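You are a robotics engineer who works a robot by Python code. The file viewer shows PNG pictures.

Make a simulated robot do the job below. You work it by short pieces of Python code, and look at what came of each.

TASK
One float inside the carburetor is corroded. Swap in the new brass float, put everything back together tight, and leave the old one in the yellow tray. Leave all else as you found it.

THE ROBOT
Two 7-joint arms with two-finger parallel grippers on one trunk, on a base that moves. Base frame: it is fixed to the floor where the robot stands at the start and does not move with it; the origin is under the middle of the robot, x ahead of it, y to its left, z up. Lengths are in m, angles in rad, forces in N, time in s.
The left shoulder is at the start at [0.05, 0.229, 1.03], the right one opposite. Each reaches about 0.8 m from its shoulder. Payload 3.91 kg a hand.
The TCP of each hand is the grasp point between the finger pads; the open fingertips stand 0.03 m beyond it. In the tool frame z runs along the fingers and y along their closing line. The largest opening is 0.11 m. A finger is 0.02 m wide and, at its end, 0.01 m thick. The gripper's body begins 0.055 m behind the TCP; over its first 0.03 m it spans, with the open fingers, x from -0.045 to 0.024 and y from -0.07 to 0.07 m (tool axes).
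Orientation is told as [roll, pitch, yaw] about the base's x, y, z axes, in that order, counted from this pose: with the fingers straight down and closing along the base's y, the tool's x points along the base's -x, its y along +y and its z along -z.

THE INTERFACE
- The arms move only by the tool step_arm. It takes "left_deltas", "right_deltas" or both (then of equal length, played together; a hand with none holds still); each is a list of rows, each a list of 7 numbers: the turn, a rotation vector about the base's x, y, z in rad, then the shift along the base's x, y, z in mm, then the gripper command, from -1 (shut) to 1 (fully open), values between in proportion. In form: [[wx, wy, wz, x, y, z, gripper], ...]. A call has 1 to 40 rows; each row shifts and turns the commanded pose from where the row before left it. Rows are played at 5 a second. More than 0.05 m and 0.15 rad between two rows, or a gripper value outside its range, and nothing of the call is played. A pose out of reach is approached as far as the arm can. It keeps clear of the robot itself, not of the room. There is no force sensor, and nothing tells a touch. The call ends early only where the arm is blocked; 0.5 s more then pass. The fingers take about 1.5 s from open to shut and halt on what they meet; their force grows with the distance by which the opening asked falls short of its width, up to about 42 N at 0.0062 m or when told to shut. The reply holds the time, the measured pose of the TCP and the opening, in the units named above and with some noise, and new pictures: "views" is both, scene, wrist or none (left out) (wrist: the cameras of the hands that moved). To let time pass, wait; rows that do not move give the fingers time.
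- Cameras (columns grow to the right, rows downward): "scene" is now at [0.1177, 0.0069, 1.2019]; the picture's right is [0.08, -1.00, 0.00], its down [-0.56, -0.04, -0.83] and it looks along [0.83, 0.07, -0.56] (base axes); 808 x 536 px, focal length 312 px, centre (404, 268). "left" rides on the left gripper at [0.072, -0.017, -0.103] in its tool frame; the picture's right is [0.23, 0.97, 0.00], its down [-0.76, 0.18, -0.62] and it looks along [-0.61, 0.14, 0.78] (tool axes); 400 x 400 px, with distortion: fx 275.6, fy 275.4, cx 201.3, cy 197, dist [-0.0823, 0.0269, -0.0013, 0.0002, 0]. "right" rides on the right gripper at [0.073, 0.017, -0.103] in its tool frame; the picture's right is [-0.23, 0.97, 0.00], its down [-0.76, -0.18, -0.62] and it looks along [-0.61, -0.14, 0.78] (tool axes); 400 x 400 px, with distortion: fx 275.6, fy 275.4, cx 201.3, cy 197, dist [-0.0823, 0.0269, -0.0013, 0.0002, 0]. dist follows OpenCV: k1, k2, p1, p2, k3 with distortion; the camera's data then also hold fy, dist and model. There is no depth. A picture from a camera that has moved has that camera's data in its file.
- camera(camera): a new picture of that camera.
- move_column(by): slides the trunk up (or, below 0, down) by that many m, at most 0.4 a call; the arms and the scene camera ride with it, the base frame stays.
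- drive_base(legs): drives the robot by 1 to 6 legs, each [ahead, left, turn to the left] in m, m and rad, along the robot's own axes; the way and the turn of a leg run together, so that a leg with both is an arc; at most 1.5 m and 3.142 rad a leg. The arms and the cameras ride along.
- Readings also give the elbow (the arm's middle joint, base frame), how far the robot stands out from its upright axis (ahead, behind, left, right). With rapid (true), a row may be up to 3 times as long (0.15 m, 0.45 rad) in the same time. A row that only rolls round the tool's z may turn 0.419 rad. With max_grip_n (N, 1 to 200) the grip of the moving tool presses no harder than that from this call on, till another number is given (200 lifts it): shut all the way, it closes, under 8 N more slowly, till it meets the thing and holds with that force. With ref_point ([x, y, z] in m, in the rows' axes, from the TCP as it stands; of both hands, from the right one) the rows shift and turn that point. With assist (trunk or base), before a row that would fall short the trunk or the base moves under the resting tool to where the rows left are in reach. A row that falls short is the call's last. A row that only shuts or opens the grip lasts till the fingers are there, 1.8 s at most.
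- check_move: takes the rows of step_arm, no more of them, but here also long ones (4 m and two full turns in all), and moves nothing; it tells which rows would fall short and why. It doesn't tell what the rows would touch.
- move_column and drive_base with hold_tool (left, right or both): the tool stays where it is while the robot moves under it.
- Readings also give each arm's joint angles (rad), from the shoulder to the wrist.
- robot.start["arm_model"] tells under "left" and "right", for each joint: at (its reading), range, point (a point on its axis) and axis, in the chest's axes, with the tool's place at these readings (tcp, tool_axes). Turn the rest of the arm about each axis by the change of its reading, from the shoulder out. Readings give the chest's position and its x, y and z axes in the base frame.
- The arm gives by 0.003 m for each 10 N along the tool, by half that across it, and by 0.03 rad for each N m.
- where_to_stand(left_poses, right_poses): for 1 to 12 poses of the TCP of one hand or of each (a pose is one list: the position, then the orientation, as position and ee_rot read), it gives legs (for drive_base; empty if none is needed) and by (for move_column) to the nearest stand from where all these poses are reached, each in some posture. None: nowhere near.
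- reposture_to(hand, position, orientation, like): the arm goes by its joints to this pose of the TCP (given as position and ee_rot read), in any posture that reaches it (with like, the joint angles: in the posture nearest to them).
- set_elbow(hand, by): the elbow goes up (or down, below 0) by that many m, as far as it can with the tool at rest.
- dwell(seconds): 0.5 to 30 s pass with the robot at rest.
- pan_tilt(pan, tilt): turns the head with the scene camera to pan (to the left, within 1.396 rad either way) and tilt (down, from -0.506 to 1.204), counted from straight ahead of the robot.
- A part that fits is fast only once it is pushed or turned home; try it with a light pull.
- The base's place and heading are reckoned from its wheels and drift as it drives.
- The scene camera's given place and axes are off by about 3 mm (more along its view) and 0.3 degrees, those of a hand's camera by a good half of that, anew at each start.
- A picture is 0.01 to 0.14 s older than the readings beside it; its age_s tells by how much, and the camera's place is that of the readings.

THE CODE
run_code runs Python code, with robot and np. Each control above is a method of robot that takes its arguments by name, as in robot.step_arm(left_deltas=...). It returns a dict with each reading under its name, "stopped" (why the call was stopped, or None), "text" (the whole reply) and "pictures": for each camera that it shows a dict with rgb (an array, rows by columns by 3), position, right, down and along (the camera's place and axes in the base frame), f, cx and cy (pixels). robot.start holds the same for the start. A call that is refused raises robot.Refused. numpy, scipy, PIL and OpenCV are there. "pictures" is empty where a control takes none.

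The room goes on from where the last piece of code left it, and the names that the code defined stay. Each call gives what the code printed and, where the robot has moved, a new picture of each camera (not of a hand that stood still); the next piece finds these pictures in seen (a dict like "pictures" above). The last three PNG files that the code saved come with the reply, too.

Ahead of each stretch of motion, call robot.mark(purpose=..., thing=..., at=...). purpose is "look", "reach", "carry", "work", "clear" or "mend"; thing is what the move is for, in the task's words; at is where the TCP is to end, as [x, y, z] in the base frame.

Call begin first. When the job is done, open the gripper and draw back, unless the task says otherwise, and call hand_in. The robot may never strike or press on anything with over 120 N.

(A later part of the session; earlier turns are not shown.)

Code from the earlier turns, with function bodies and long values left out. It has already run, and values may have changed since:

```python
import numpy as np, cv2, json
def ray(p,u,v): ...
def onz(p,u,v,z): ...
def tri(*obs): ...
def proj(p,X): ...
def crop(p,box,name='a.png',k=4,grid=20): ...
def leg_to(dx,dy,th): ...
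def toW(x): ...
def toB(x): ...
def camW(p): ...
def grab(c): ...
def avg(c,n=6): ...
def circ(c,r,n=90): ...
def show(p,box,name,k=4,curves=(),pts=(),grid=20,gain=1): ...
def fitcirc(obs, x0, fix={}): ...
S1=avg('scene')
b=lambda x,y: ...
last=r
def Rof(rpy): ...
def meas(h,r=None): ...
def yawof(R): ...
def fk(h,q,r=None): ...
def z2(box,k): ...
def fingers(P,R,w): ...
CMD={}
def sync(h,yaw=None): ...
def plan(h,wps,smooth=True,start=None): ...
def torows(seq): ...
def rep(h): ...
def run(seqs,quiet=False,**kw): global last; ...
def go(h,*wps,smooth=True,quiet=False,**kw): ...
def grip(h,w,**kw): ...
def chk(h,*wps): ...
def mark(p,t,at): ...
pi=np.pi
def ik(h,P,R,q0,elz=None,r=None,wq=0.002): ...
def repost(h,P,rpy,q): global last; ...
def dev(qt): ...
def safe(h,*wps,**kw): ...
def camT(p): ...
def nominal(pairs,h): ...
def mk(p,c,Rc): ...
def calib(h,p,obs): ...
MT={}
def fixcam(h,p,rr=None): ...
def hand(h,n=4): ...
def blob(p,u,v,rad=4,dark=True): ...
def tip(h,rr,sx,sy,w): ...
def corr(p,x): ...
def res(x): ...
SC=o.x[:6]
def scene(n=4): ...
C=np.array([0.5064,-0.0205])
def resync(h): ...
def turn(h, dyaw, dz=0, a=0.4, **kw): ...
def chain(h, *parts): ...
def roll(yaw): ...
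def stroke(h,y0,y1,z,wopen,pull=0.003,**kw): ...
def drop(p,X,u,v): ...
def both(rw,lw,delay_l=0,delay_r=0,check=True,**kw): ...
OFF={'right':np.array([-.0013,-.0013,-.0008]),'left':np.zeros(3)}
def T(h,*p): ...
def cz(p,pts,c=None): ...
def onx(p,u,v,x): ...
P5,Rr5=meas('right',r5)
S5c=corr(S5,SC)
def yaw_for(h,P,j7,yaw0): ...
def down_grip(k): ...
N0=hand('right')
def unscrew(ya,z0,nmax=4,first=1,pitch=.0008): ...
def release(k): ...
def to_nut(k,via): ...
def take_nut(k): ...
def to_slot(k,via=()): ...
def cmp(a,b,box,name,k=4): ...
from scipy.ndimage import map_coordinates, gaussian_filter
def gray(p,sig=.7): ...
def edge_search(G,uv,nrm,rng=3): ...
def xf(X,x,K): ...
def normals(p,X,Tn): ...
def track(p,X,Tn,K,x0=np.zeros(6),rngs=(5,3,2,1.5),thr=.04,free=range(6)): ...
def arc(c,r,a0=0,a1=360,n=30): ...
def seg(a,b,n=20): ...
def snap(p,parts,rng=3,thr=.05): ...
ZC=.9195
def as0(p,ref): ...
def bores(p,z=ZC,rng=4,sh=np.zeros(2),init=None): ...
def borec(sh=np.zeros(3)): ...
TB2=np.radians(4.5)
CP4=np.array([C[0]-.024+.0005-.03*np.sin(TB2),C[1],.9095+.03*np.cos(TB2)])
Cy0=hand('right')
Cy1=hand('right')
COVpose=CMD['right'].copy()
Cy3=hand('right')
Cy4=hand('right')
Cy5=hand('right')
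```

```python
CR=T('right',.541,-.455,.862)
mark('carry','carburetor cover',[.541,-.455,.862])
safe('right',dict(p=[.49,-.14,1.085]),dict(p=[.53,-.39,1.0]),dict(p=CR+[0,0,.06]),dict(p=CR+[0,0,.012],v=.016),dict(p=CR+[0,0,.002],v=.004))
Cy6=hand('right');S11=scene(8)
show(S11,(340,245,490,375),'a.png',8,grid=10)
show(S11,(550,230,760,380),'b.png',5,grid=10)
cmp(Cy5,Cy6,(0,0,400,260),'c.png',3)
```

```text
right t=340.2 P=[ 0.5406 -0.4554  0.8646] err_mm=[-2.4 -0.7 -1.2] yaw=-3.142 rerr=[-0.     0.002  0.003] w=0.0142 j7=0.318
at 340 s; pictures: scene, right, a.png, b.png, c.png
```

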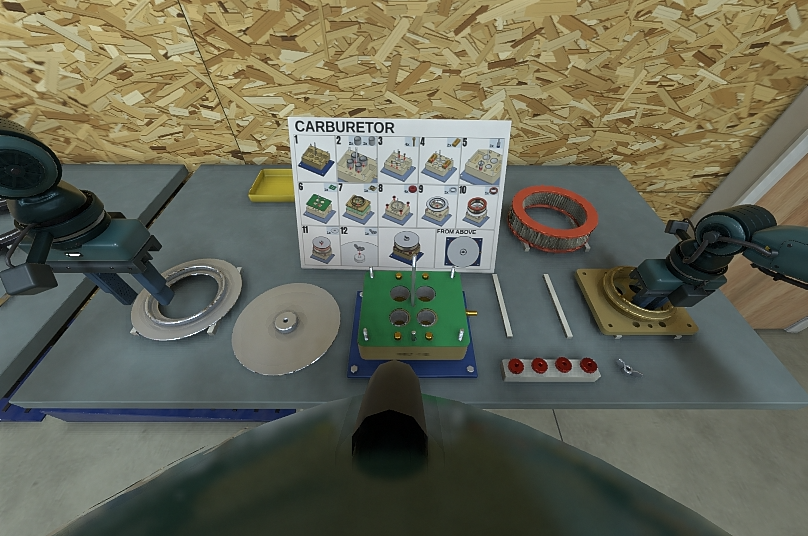

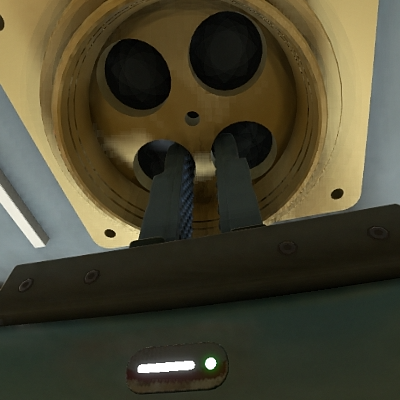

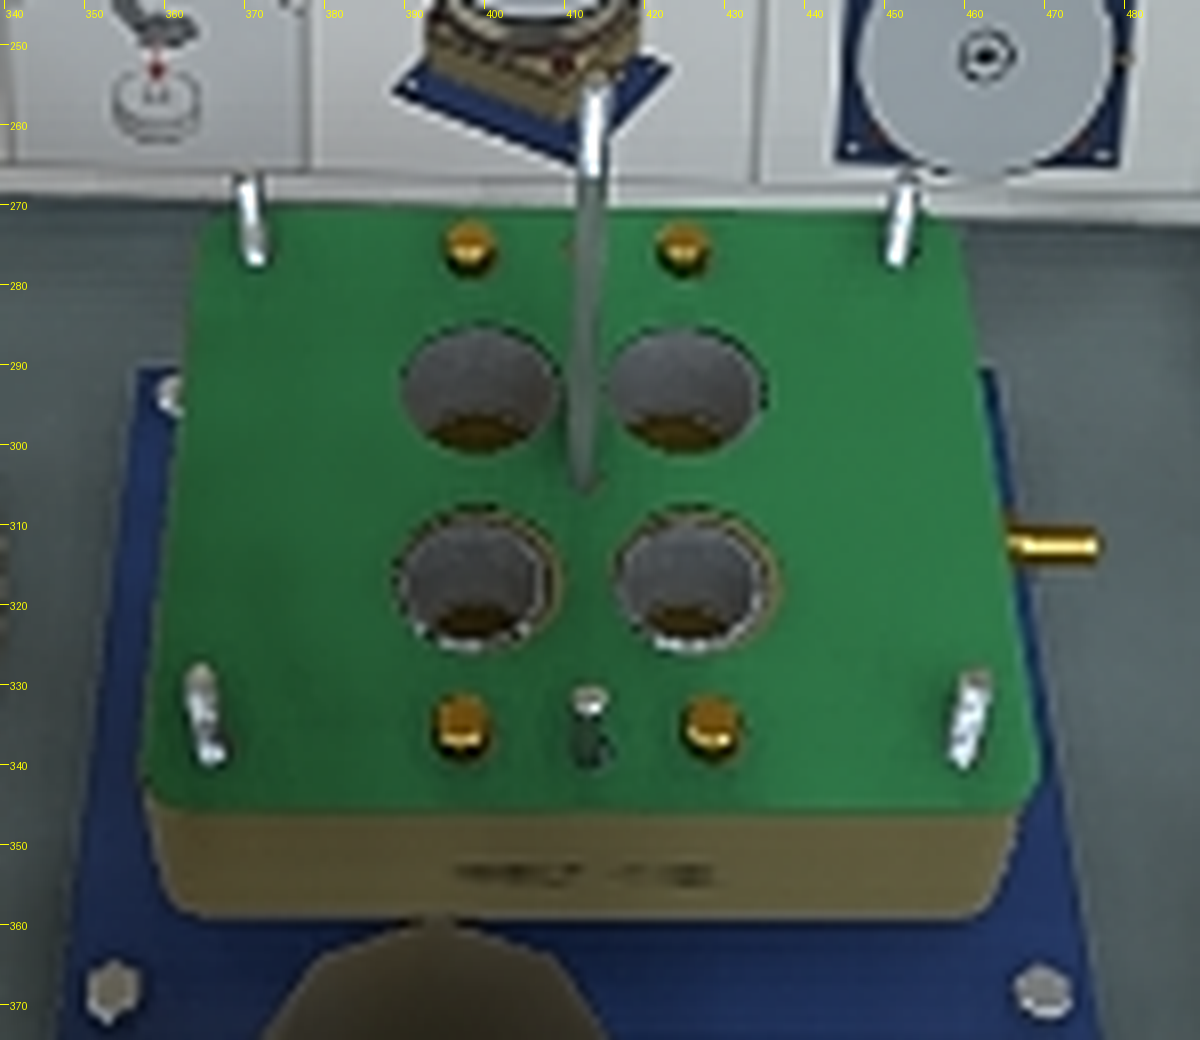

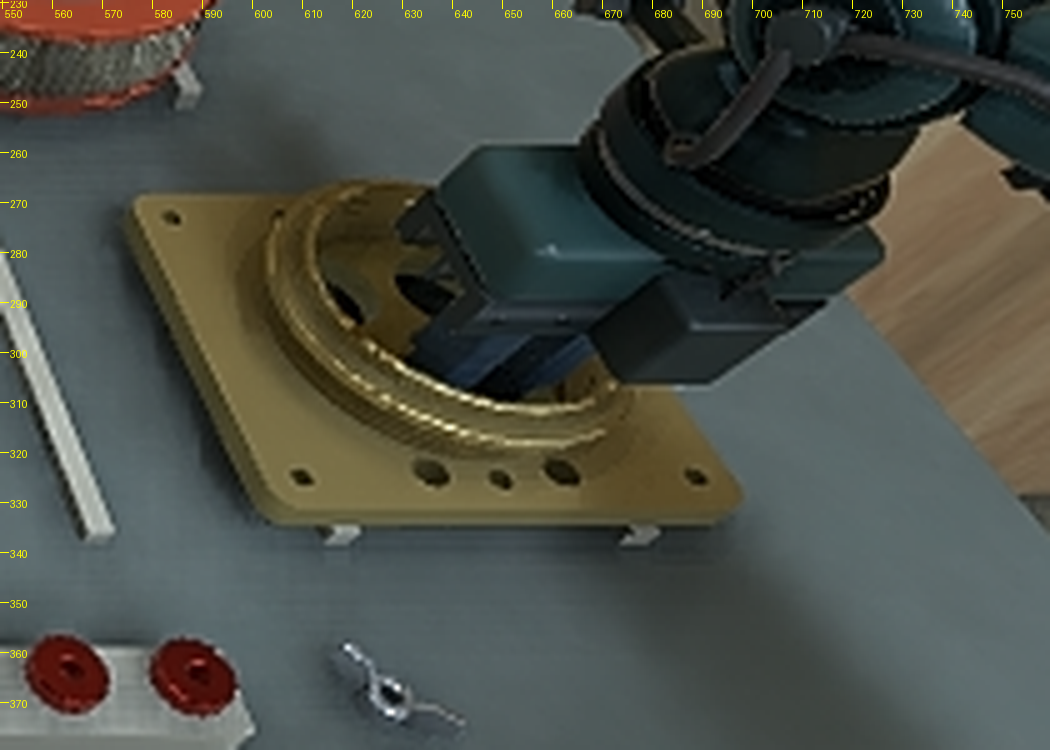

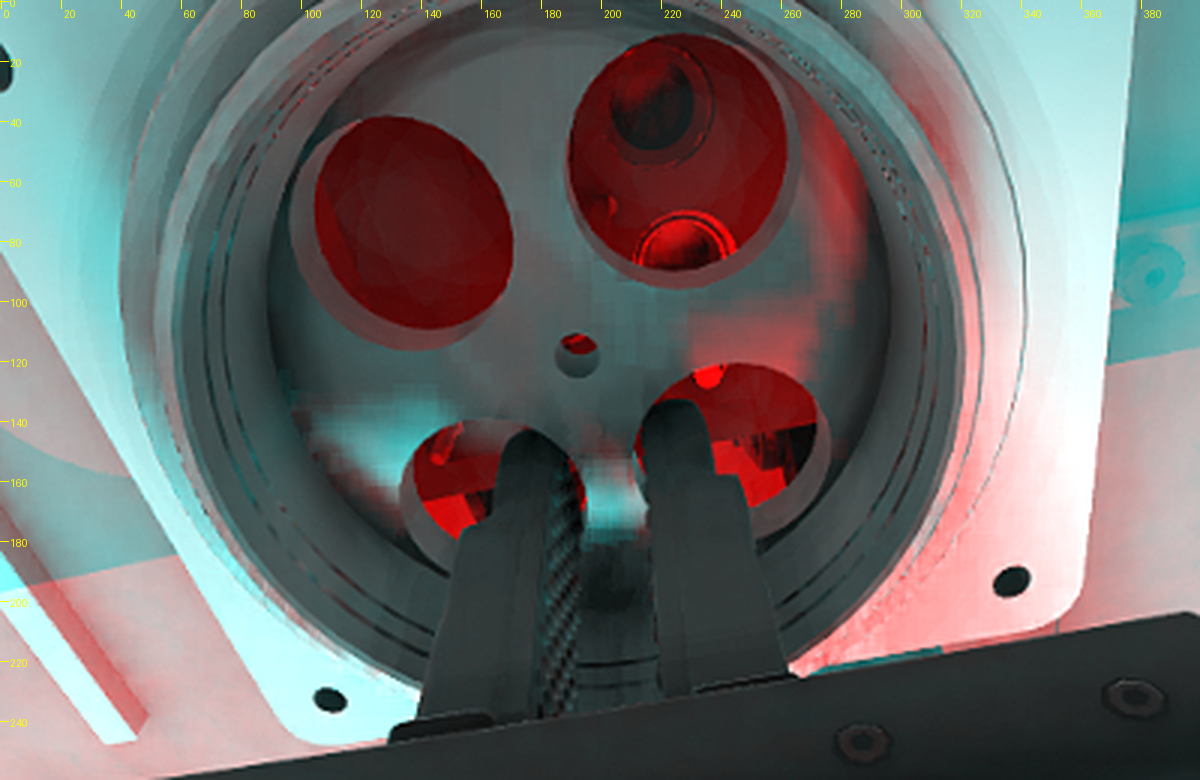

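```python
go('right',dict(d=[0,0,-.005],v=.002))
Cy7=hand('right'); cmp(Cy6,Cy7,(0,100,150,260),'c.png',6)
print(grab('right')['position'][2]-(MT['right'][0]@meas('right')[1].T)[2])
```

```text
right t=341.5 P=[ 0.5406 -0.455   0.8632] err_mm=[-2.4 -0.3  2.4] yaw=-3.142 rerr=[0.001 0.004 0.001] w=0.0142 j7=0.314 
0.861020406648338
at 342 s; pictures: scene, right, c.png
```

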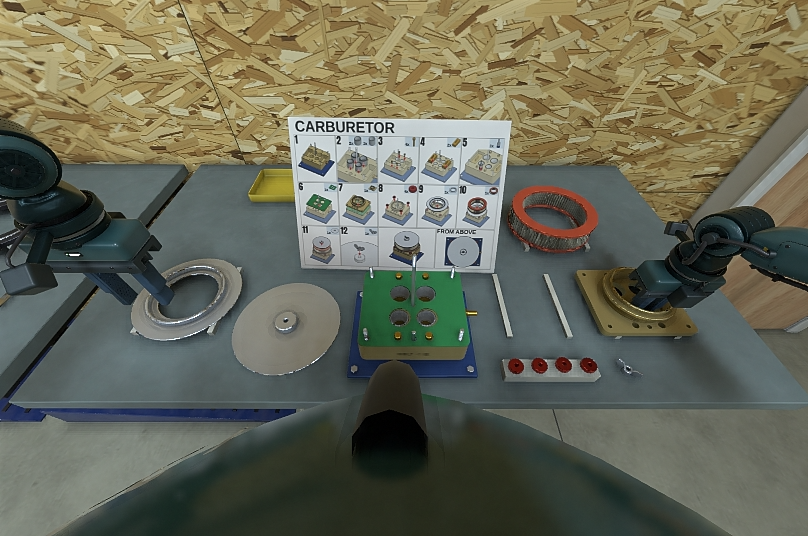

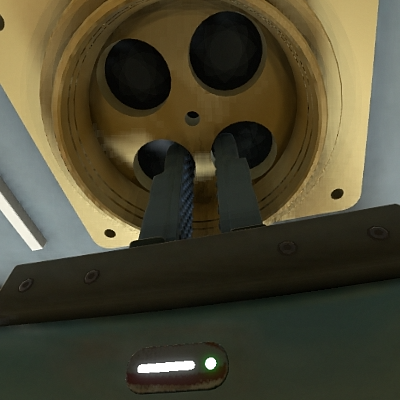

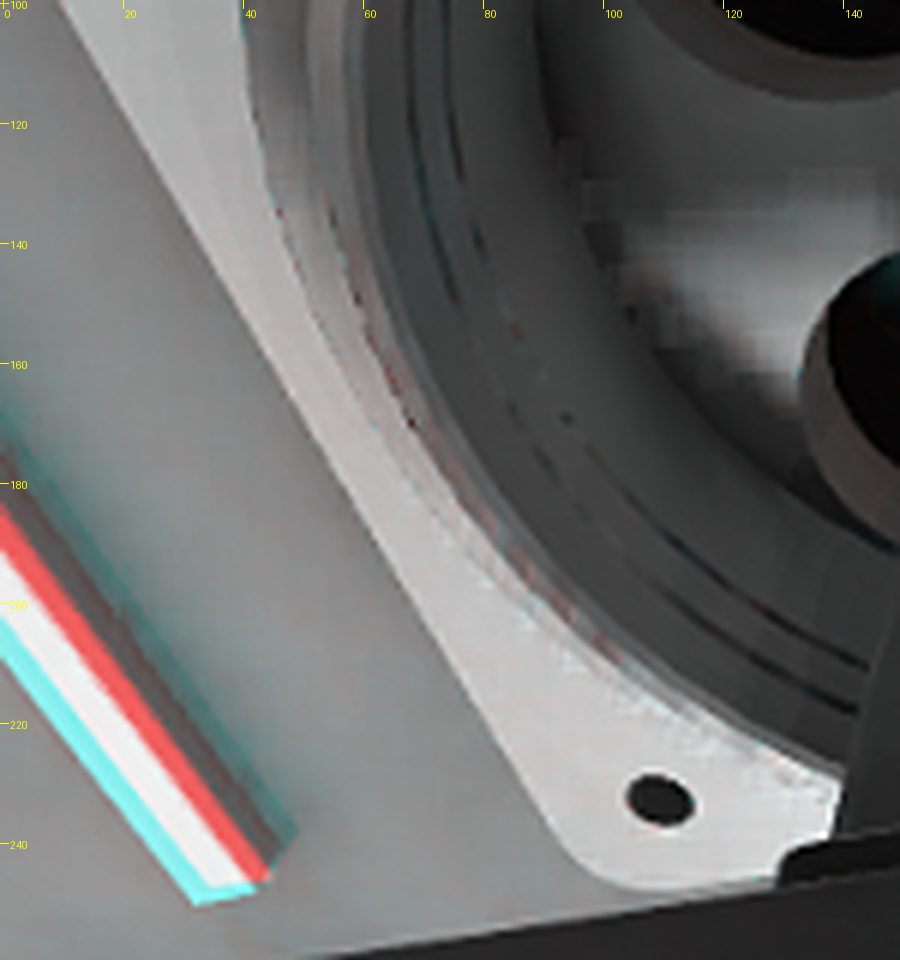

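```python
mark('clear','carburetor cover',[.54,-.45,.93])
run({'right':chain('right',[dict(d=[0,0,.0015],n=1,raw=1)],('g',.032))})
COVrest=CMD['right'].copy(); CovRel=hand('right')
mark('reach','gasket',CP4)
safe('right',dict(z=.885,v=.01),dict(z=.925,v=.025),dict(p=[.47,-.17,1.0]),dict(p=COVpose[:3]+[-.005,-.02,.058]),dict(p=COVpose[:3]+[0,0,.045],v=.015),dict(p=COVpose[:3]+[0,0,.02],v=.01))
G0=hand('right',8)
show(G0,(90,0,320,200),'a.png',6,gain=1.3,grid=10)
cmp(Cy7,CovRel,(0,0,400,260),'b.png',3)
```

```text
right t=342.8 P=[ 0.5416 -0.4537  0.861 ] err_mm=[-1.4  1.  -1.3] yaw=-3.142 rerr=[-0.001  0.004  0.002] w=0.0322 j7=0.314 
right t=347.9 P=[ 0.4802 -0.0197  0.9597] err_mm=[-2.7  0.2 -1.5] yaw=-3.142 rerr=[-0.001  0.004  0.002] w=0.0322 j7=1.55
at 348 s; pictures: scene, right, a.png, b.png
```

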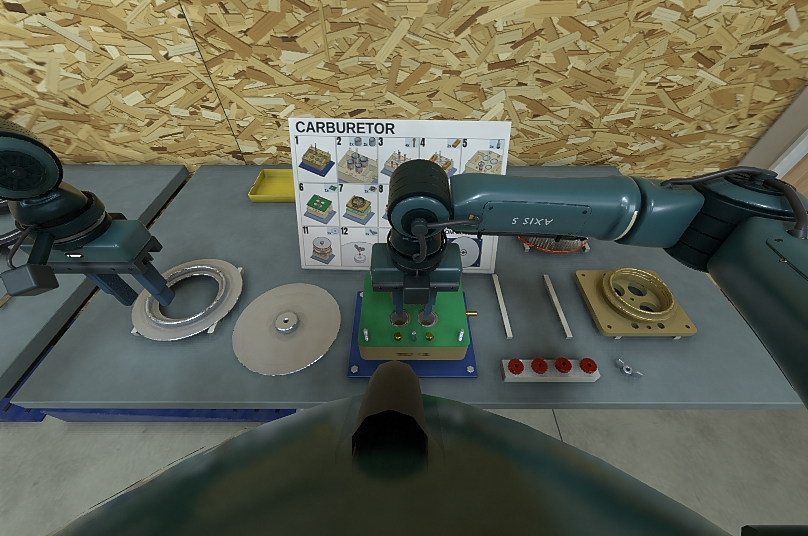

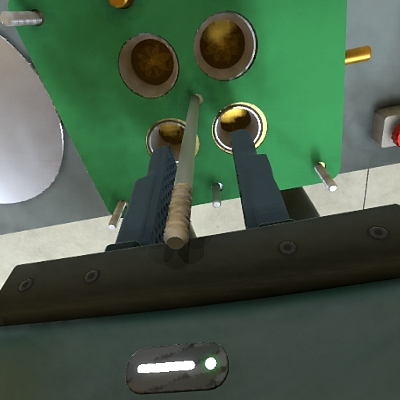

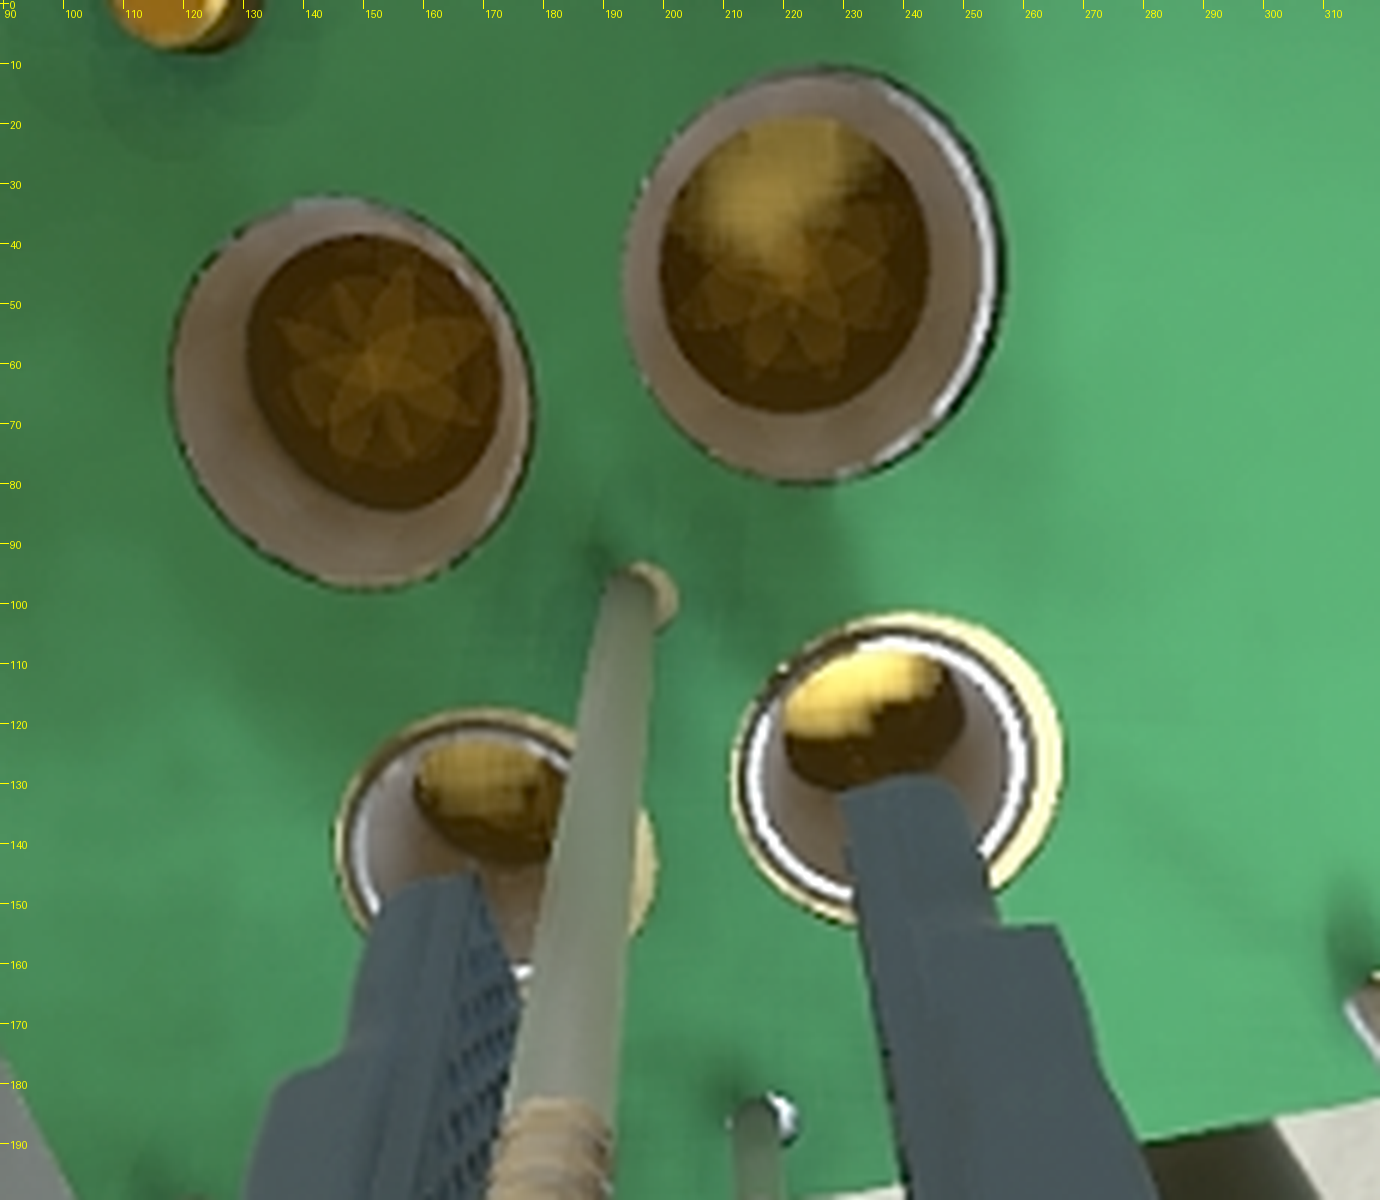

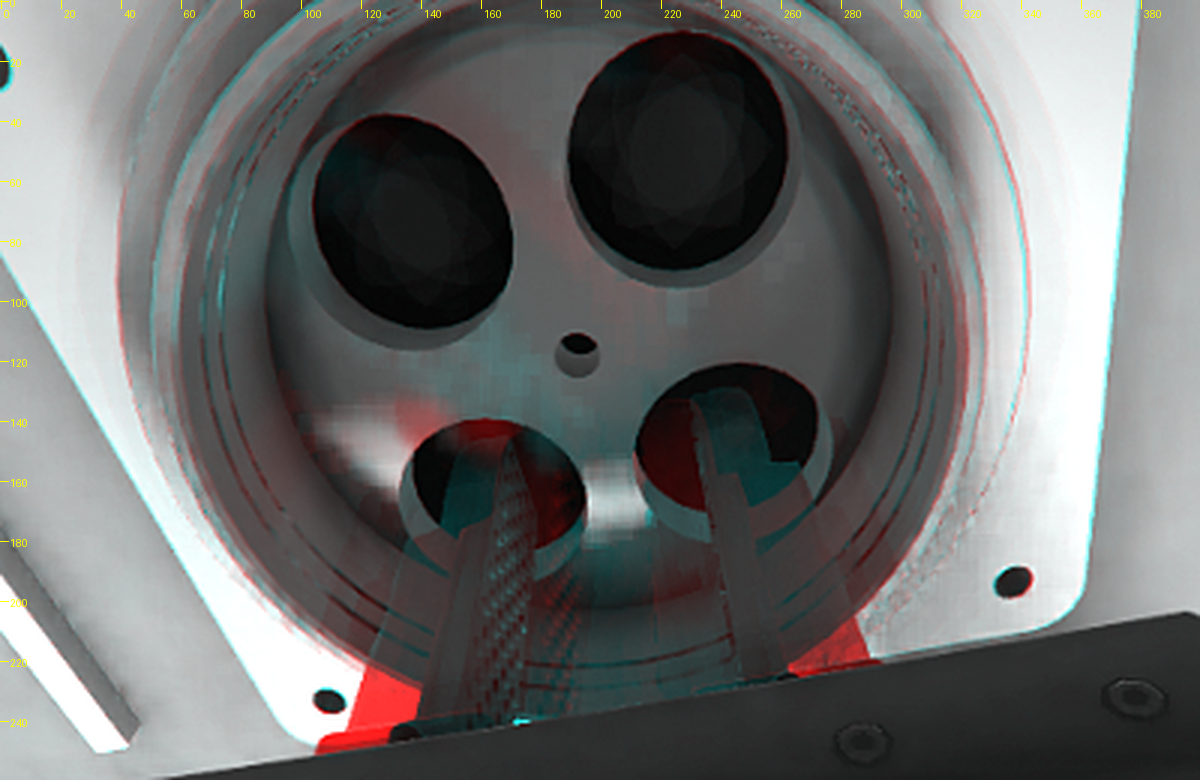

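```python
def greenwidth(p,A,B,nrm3,rng=4):
    X,Tn=seg(A,B,40); a,n=normals(p,X,Tn); lin=(p['rgb']/255.)**2.2
    g=lin[...,0]/(lin.sum(2)); ts=np.arange(-8,8.01,.1); prof=[]
    for (u,v),m in zip(a,n):
        pr=np.stack([map_coordinates(lin[...,c],[v+ts*m[1],u+ts*m[0]],order=1) for c in range(3)],1)
        i=np.argmin((pr[:,0]/pr[:,1])[40:-40])+40; prof.append(pr[i-35:i+36])
    pr=np.mean(prof,0); bg=(pr[:6].mean(0)+pr[-6:].mean(0))/2
    w=((bg[0]-pr[:,0])/bg[0]).sum()*.1
    pxmm=abs(((proj(p,X[20]+[0,0,.001])-a[20])[0]@n[20]))
    return w,pxmm,w/pxmm,bg,pr[35]
print(greenwidth(N0,[C[0]-.055,C[1]-.085,.905],[C[0]-.02,C[1]-.085,.905],None))
print(greenwidth(corr(S1,SC),[.436,-.06,.9065],[.436,.03,.9065],None))
print((G0['rgb'][150,290]/255.)**2.2)
zG=z2((90,0),6)
for n,pts in dict(FRg=[(731,775),(1066,745),(905,611),(800,910),(1020,865),(1020,655),(770,680)],FLg=[(333,845),(657,860),(485,707),(365,935),(640,930),(380,750)],BRg=[(622,275),(1007,265),(830,64),(805,487),(680,130),(950,420),(680,425),(950,120)],BLg=[(167,375),(538,410),(330,196),(375,592),(220,250),(490,540),(230,520),(470,260)],FRb=[(738,775),(1035,760),(895,625),(810,897),(1000,850),(990,660)],FRv=[(763,780),(1010,755),(893,648),(835,880),(980,835),(975,675)]).items():
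    f,e=fitcirc([(G0,[zG(*q) for q in pts])],[C[0]-.024,C[1],.906,.016],{2:.906}); print(n,f-[*C,0,0],e)
show(N0,(135,95,200,130),'a.png',16,grid=5)
show(G0,(195,90,280,165),'b.png',14,grid=5)
```

```text
code74:4: RuntimeWarning: invalid value encountered in divide
  g=lin[...,0]/(lin.sum(2)); ts=np.arange(-8,8.01,.1); prof=[]
(np.float64(1.0826446626467494), np.float64(0.6834311442710297), np.float64(1.5841312935797418), array([0.1845, 0.1498, 0.0636]), array([0.0877, 0.1116, 0.0351]))
(np.float64(0.7998597918244986), np.float64(0.5475911447965938), np.float64(1.4606879593014814), array([0.1088, 0.0972, 0.0402]), array([0.0635, 0.0863, 0.0306]))
[0.0461 0.3112 0.1011]
FRg [-0.0238 -0.0219  0.906   0.0171] [-0.05  0.29  0.07  0.37 -0.5   0.09 -0.28]
FLg [-0.0239  0.021   0.906   0.0171] [ 0.25  0.07  0.04 -0.1  -0.06 -0.21]
BRg [ 0.0231 -0.022   0.906   0.017 ] [ 0.11 -0.04  0.01  0.17  0.04  0.03 -0.27 -0.05]
BLg [0.0229 0.0211 0.906  0.0169] [ 0.33  0.06  0.22  0.16 -0.07  0.13 -0.47 -0.35]
FRb [-0.0231 -0.0208  0.906   0.0152] [-0.16  0.06  0.03  0.21 -0.19  0.05]
FRv [-0.0227 -0.0209  0.906   0.0127] [-0.15 -0.   -0.1   0.26 -0.25  0.24]
at 348 s; pictures: a.png, b.png
```

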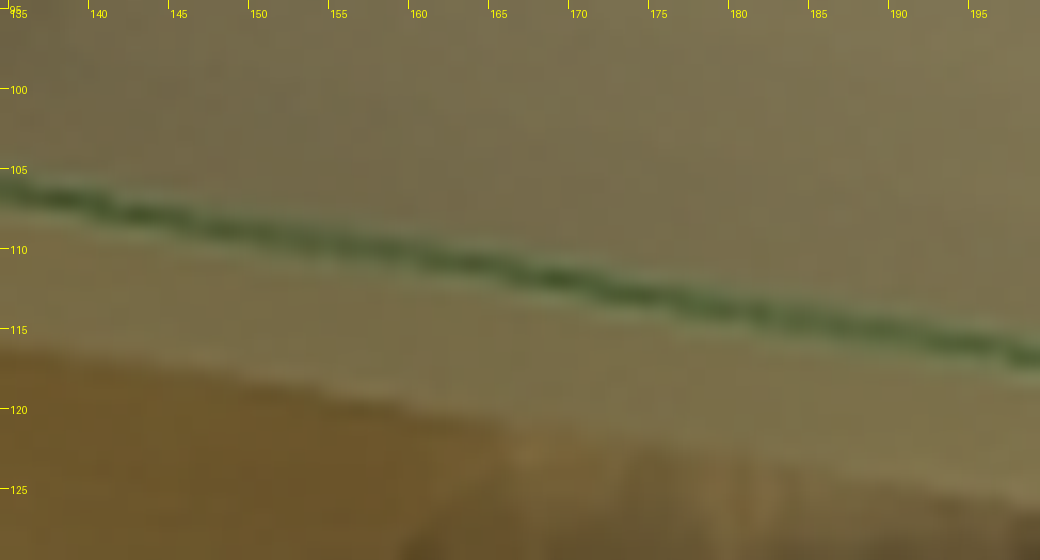

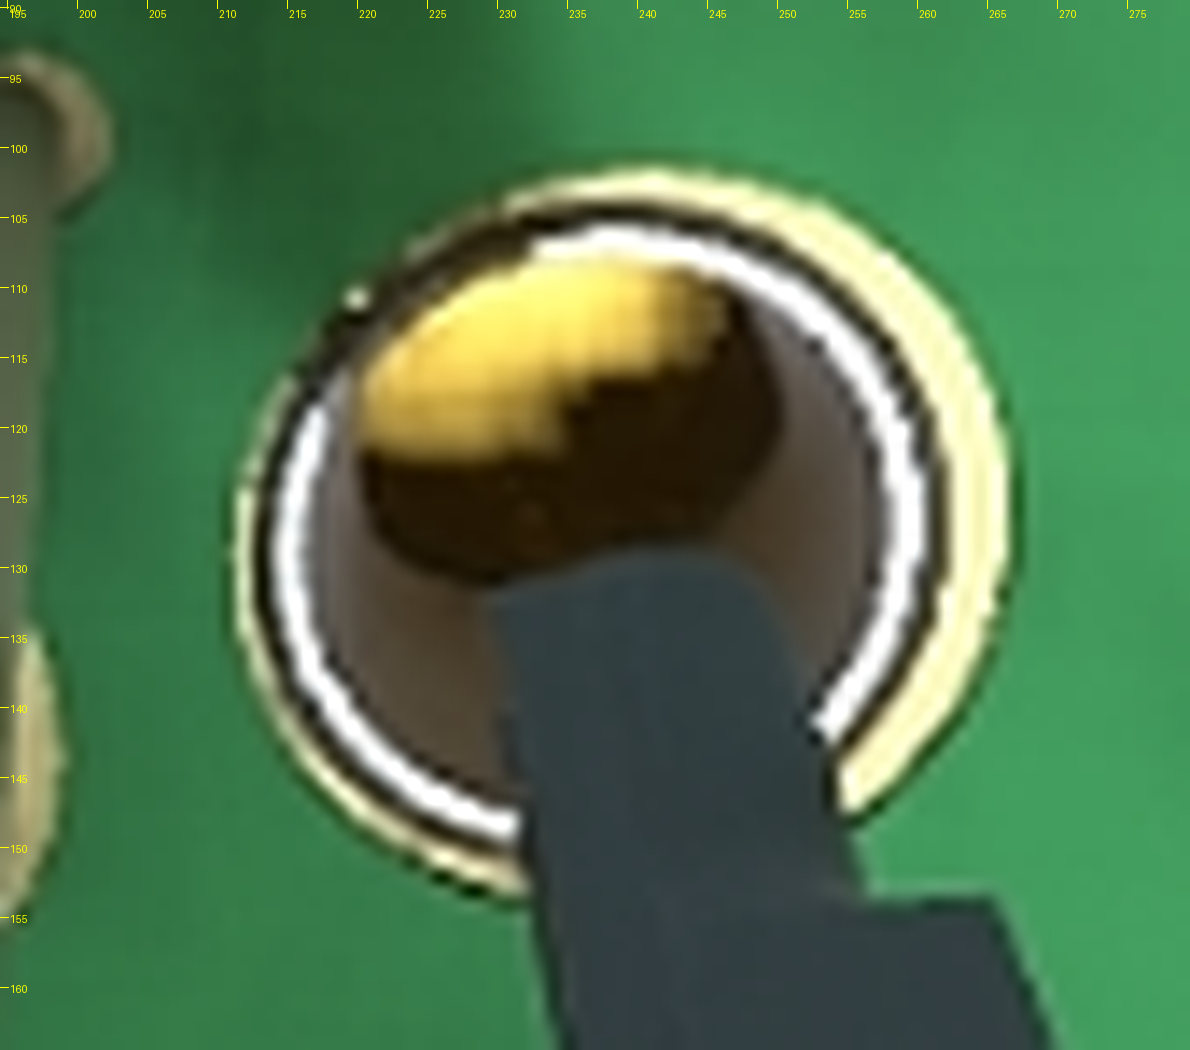

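```python
ZG=.906
def gasket_parts(c,z):
    return [arc([c[0]+.0235,c[1]+.0215,z],.017,0,360,36),arc([c[0]+.0235,c[1]-.0215,z],.017,0,360,36),
            arc([c[0]-.0235,c[1]-.0215,z],.017,-120,-40,8),arc([c[0]-.0235,c[1]-.0215,z],.017,40,100,6),arc([c[0]-.0235,c[1]+.0215,z],.017,45,100,6),
            seg([c[0]-.05,c[1]-.0835,z],[c[0]-.005,c[1]-.0835,z],20),seg([c[0]-.065,c[1]+.083,z],[c[0]+.04,c[1]+.083,z],30),seg([c[0]-.0735,c[1]-.06,z],[c[0]-.0735,c[1]-.045,z],8)]
GX,GT=snap(G0,gasket_parts(C+[-.0004,-.0004],ZG),rng=2.5); GK=np.array([*(C+[-.0004,-.0004]),ZG]); print(len(GX))
P_G0,R_G0=meas('right'); CMD_G0=CMD['right'].copy()
TG=np.radians(3.0)
def cmdcam(h,p,P0,R0_,C0):
    # camera placed by the commanded motion since a reference reading
    c=CMD[h]; R=Rof(c[3:6])@Rof(C0[3:6]).T@R0_; P=P0+c[:3]-C0[:3]; m,Rc=MT[h]; return mk(p,P+R@m,R@Rc),P,R
want=np.array([C[0]-.0242-.03*np.sin(TG),C[1]-.0005,.9405])
go('right',dict(d=want-P_G0,pitch=TG,w=.0225,v=.005))
G1,P1,R1_=cmdcam('right',avg('right',8),P_G0,R_G0,CMD_G0)
x,n_,e=track(G1,GX,GT,GK); print(x,n_,e)
x,n_,e=track(G1,GX,GT,GK,free=[0,1,2,5]); print(x,n_,e)
show(G1,(0,0,400,260),'a.png',3.2,pts=xf(GX,x,GK),gain=1.2)
show(G1,(130,100,280,200),'b.png',8,[circ([C[0]-.0238,C[1]+.021,ZG],.0171),circ([C[0]-.0238,C[1]-.0219,ZG],.0171)],gain=1.3,grid=10)
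```

```text
134
right t=349.7 P=[ 0.4813 -0.0218  0.9426] err_mm=[-2.  -0.7  0.6] yaw=-3.142 rerr=[-0.002 -0.001  0.003] w=0.0227 j7=1.529 
[-0.0008 -0.0004 -0.0009 -0.0001  0.0082  0.0001] 128 0.18751135742176922
[-0.0008 -0.0004 -0.0007  0.      0.     -0.0019] 128 0.20031570187605224
at 350 s; pictures: scene, right, a.png, b.png
```

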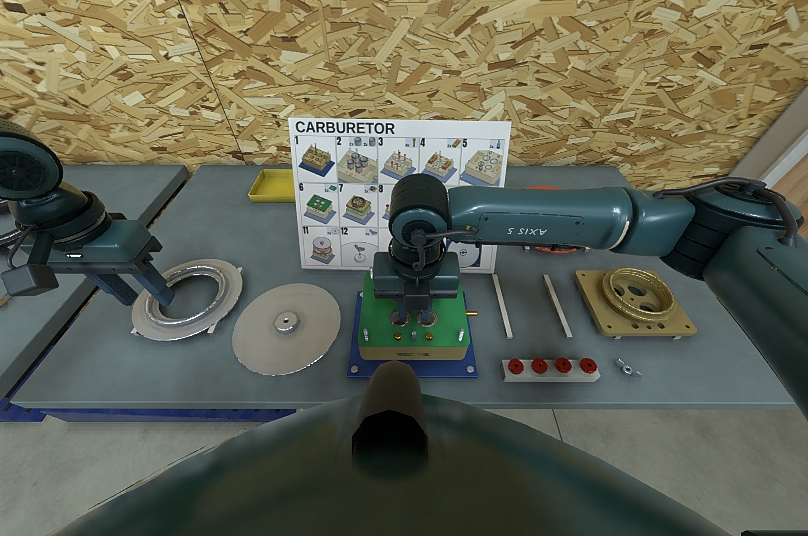

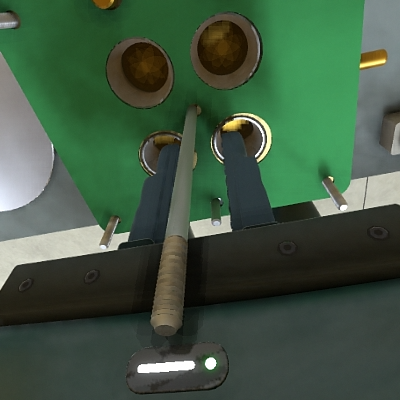

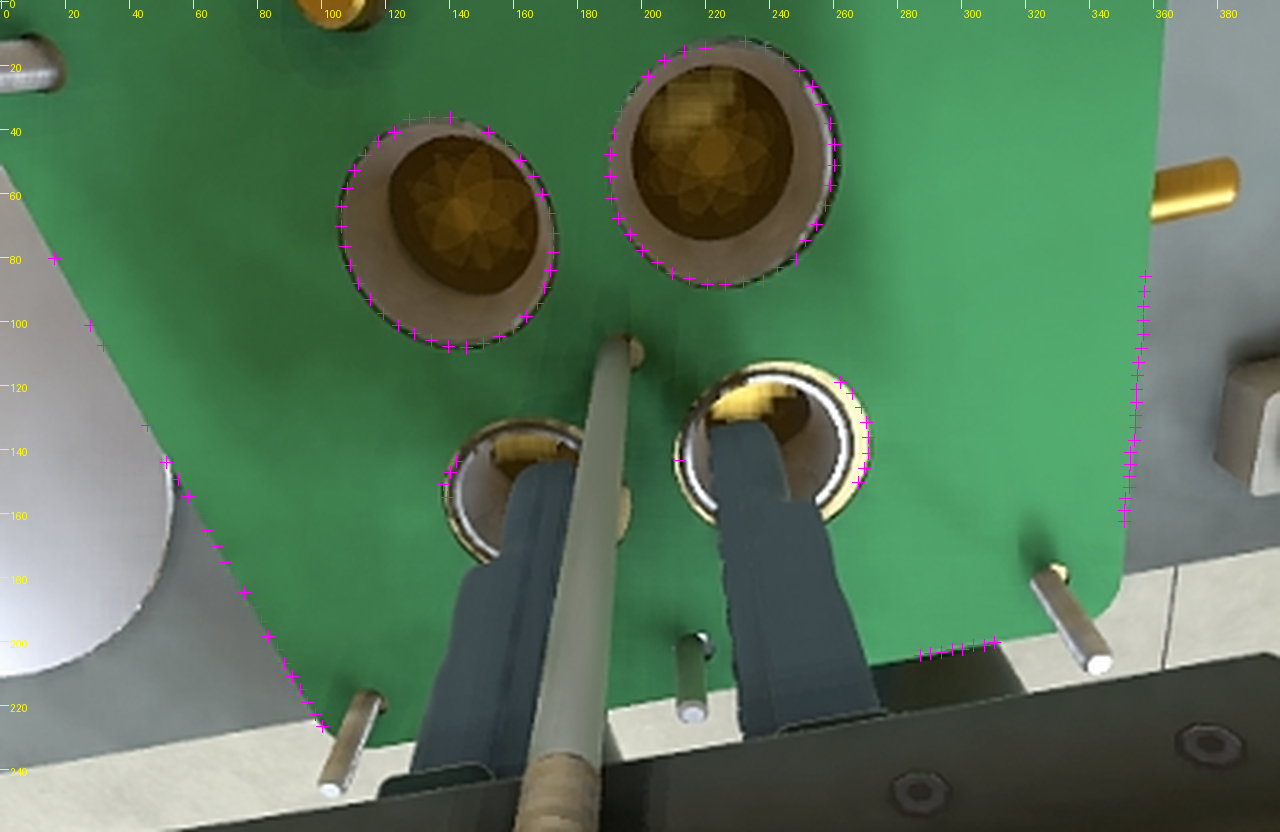

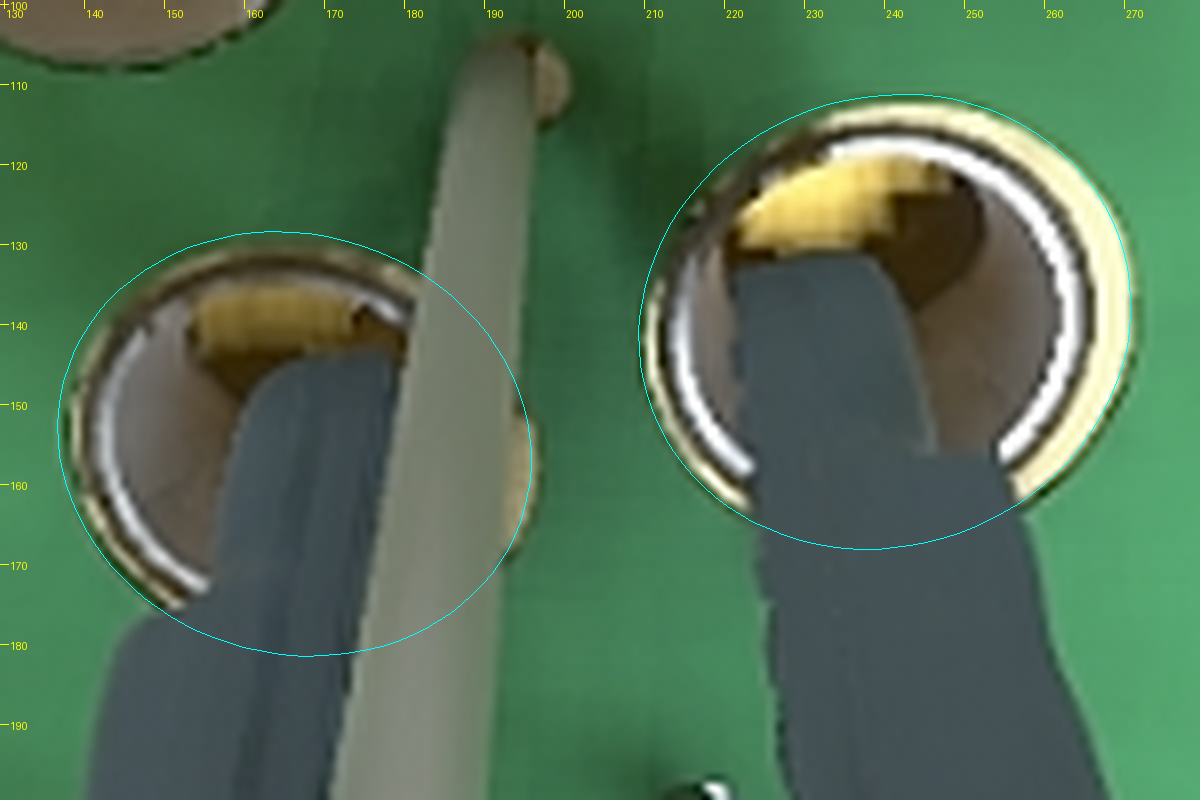

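```python
ZG=.903
o_=G0['position']; sc=(o_[2]-ZG)/(o_[2]-.906)
up=lambda X:o_+(np.array(X)-o_)*sc
GX=up(GX); GK=up(GK); HR=up([C[0]-.0238,C[1]-.0219,.906]); HL=up([C[0]-.0239,C[1]+.021,.906]); print(GK,HR,HL,.0171*sc)
def gstate(n=6,free=[0,1,2,5]):
    G,P,R=cmdcam('right',avg('right',n),P_G0,R_G0,CMD_G0)
    x,n_,e=track(G,GX,GT,GK,gstate.x,rngs=(3,2,1.5,1.5),free=free); gstate.x=x
    w=last['right_width']; hr,hl=xf(np.array([HR,HL]),x,GK)
    out=[]
    for sy,hc in((1,hr),(-1,hl)):
        for sx in(1,-1): out.append((P+R@np.array([sx*.0097,sy*(w+.0004)/2,.03])-hc)*1000)
    print('x',np.round(x*1000,2),n_,round(e,2),'corners(mm rel. hole centre, gasket top)',np.round(out,1).tolist())
    return G,x,np.array(out)
gstate.x=np.zeros(6)
G,x,cs=gstate()
m=cs.mean(0)/1000
go('right',dict(d=[-m[0],-m[1],-.0065],v=.002))
G2,x,cs=gstate()
show(G2,(130,100,280,200),'b.png',8,gain=1.3,grid=10)
```

```text
[ 0.5053 -0.0206  0.903 ] [ 0.4814 -0.0425  0.903 ] [0.4813 0.0012 0.903 ] 0.01741431459426089
x [-0.87 -0.42 -0.28  0.    0.   -1.64] 129 0.18 corners(mm rel. hole centre, gasket top) [[11.3, 10.3, 8.3], [-8.1, 10.3, 7.4], [11.3, -10.3, 8.3], [-8.1, -10.3, 7.3]]
right t=351.7 P=[ 0.4791 -0.0218  0.9344] err_mm=[-2.7 -0.6 -1.1] yaw=-3.142 rerr=[-0.002 -0.001  0.003] w=0.0227 j7=1.532 
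x [-0.75 -0.55 -0.49  0.    0.   -2.03] 125 0.24 corners(mm rel. hole centre, gasket top) [[9.6, 10.4, 2.0], [-9.8, 10.4, 1.1], [9.6, -10.2, 2.0], [-9.8, -10.2, 1.0]]
at 352 s; pictures: scene, right, b.png
```

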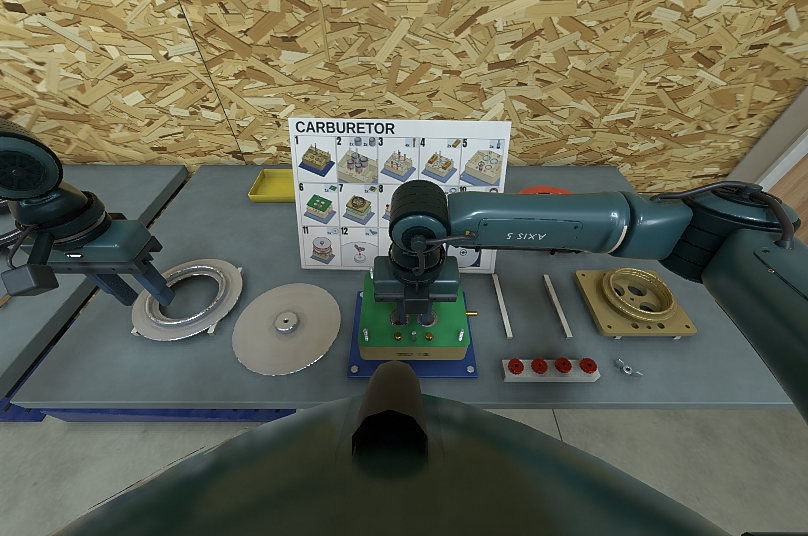

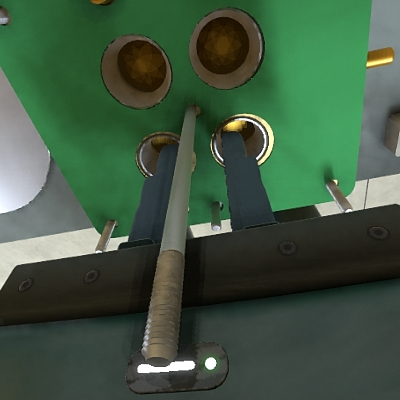

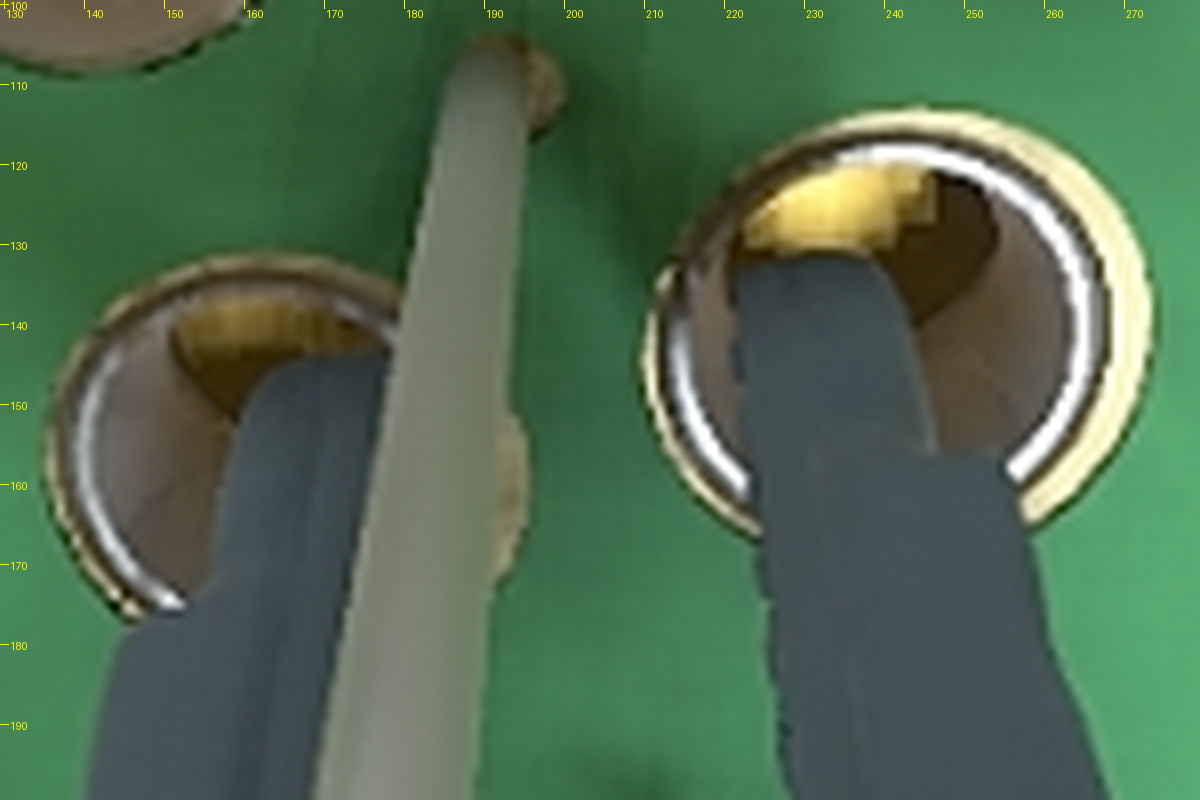

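```python
go('right',dict(d=[0,0,-.004],v=.0015))
G3,x,cs=gstate()
show(G3,(130,100,280,200),'b.png',8,gain=1.3,grid=10)
```

```text
right t=352.8 P=[ 0.4791 -0.0219  0.9342] err_mm=[-2.6 -0.7  2.7] yaw=-3.142 rerr=[ 0.    -0.001  0.004] w=0.0224 j7=1.531 
x [-0.81 -0.66 -4.28  0.    0.   -2.24] 127 0.18 corners(mm rel. hole centre, gasket top) [[9.6, 10.7, 1.8], [-9.7, 10.7, 0.9], [9.6, -10.2, 1.8], [-9.8, -10.2, 0.8]]
at 353 s; pictures: scene, b.png
```

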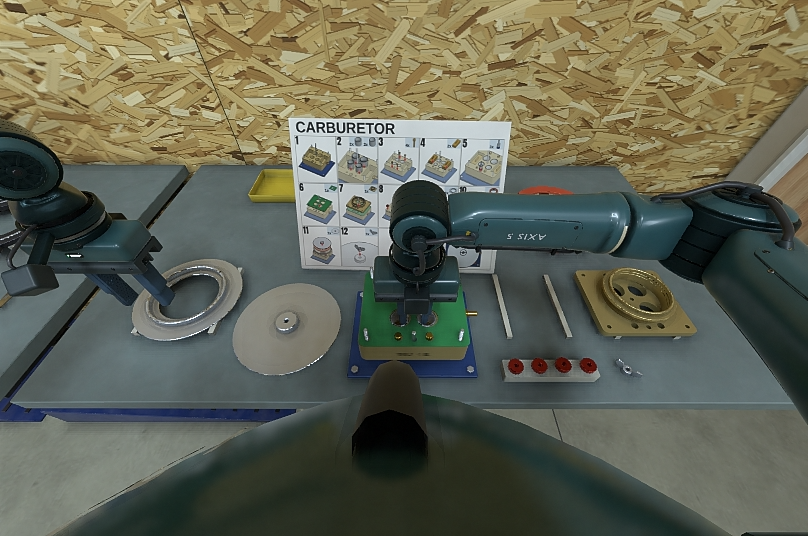

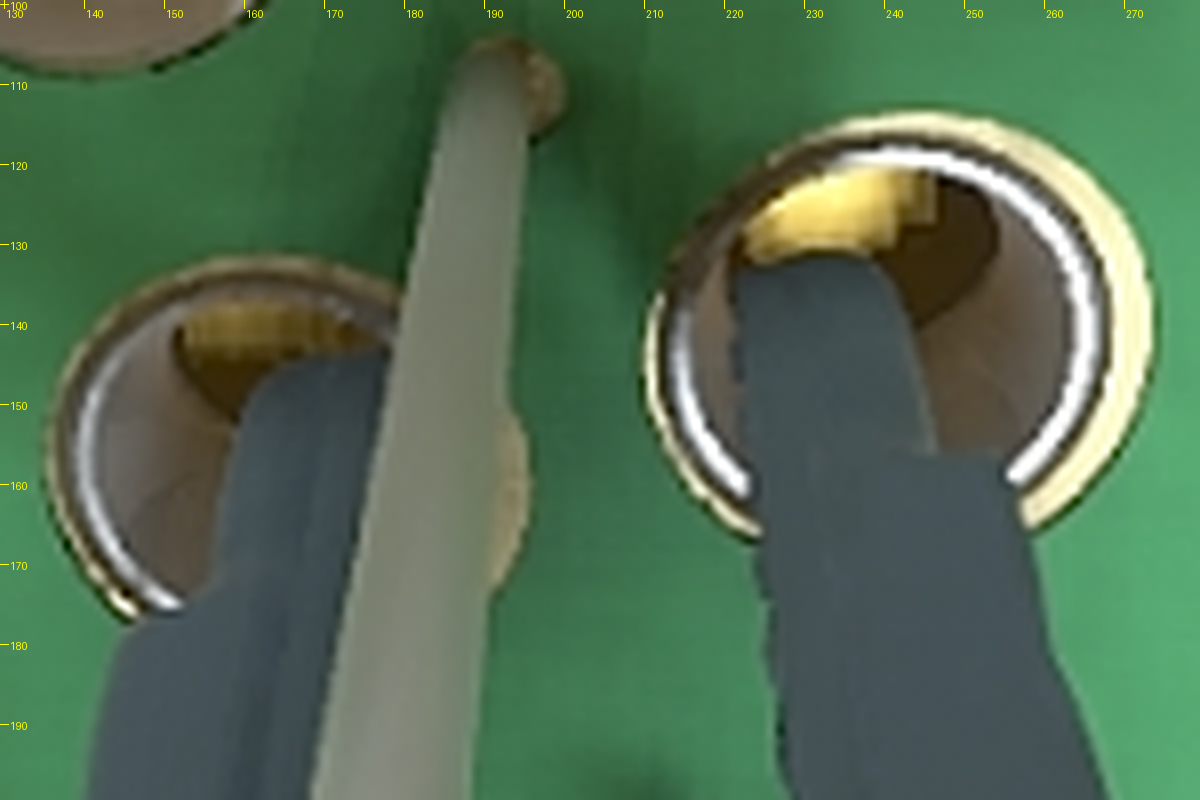

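```python
go('right',dict(d=[0,0,.0038],v=.002))
G4,x,cs=gstate()
print('ring bottom behind TCP',drop(S5c,np.array([P5[0]-.032,P5[1],0]),416,136.2)-P5[2])
P,R=meas('right'); print('stud top in tool',R.T@(np.array([*C,1.027])-P))
show(G0,(290,140,360,205),'a.png',12,grid=5); show(G0,(90,180,150,240),'b.png',12,grid=5)
show(G4,(110,290,240,400),'c.png',8,grid=10,gain=1.8)
```

```text
right t=354.0 P=[ 0.4787 -0.0227  0.936 ] err_mm=[-3.  -1.5  0.7] yaw=-3.142 rerr=[-0.002 -0.001  0.003] w=0.0224 j7=1.532 
x [-0.9  -0.67 -1.39  0.    0.   -2.57] 126 0.26 corners(mm rel. hole centre, gasket top) [[9.7, 10.7, 2.7], [-9.6, 10.7, 1.8], [9.7, -10.2, 2.7], [-9.7, -10.2, 1.7]]
ring bottom behind TCP 0.10375700283829392
stud top in tool [ 0.0325 -0.0019 -0.0894]
at 354 s; pictures: scene, a.png, b.png, c.png
```

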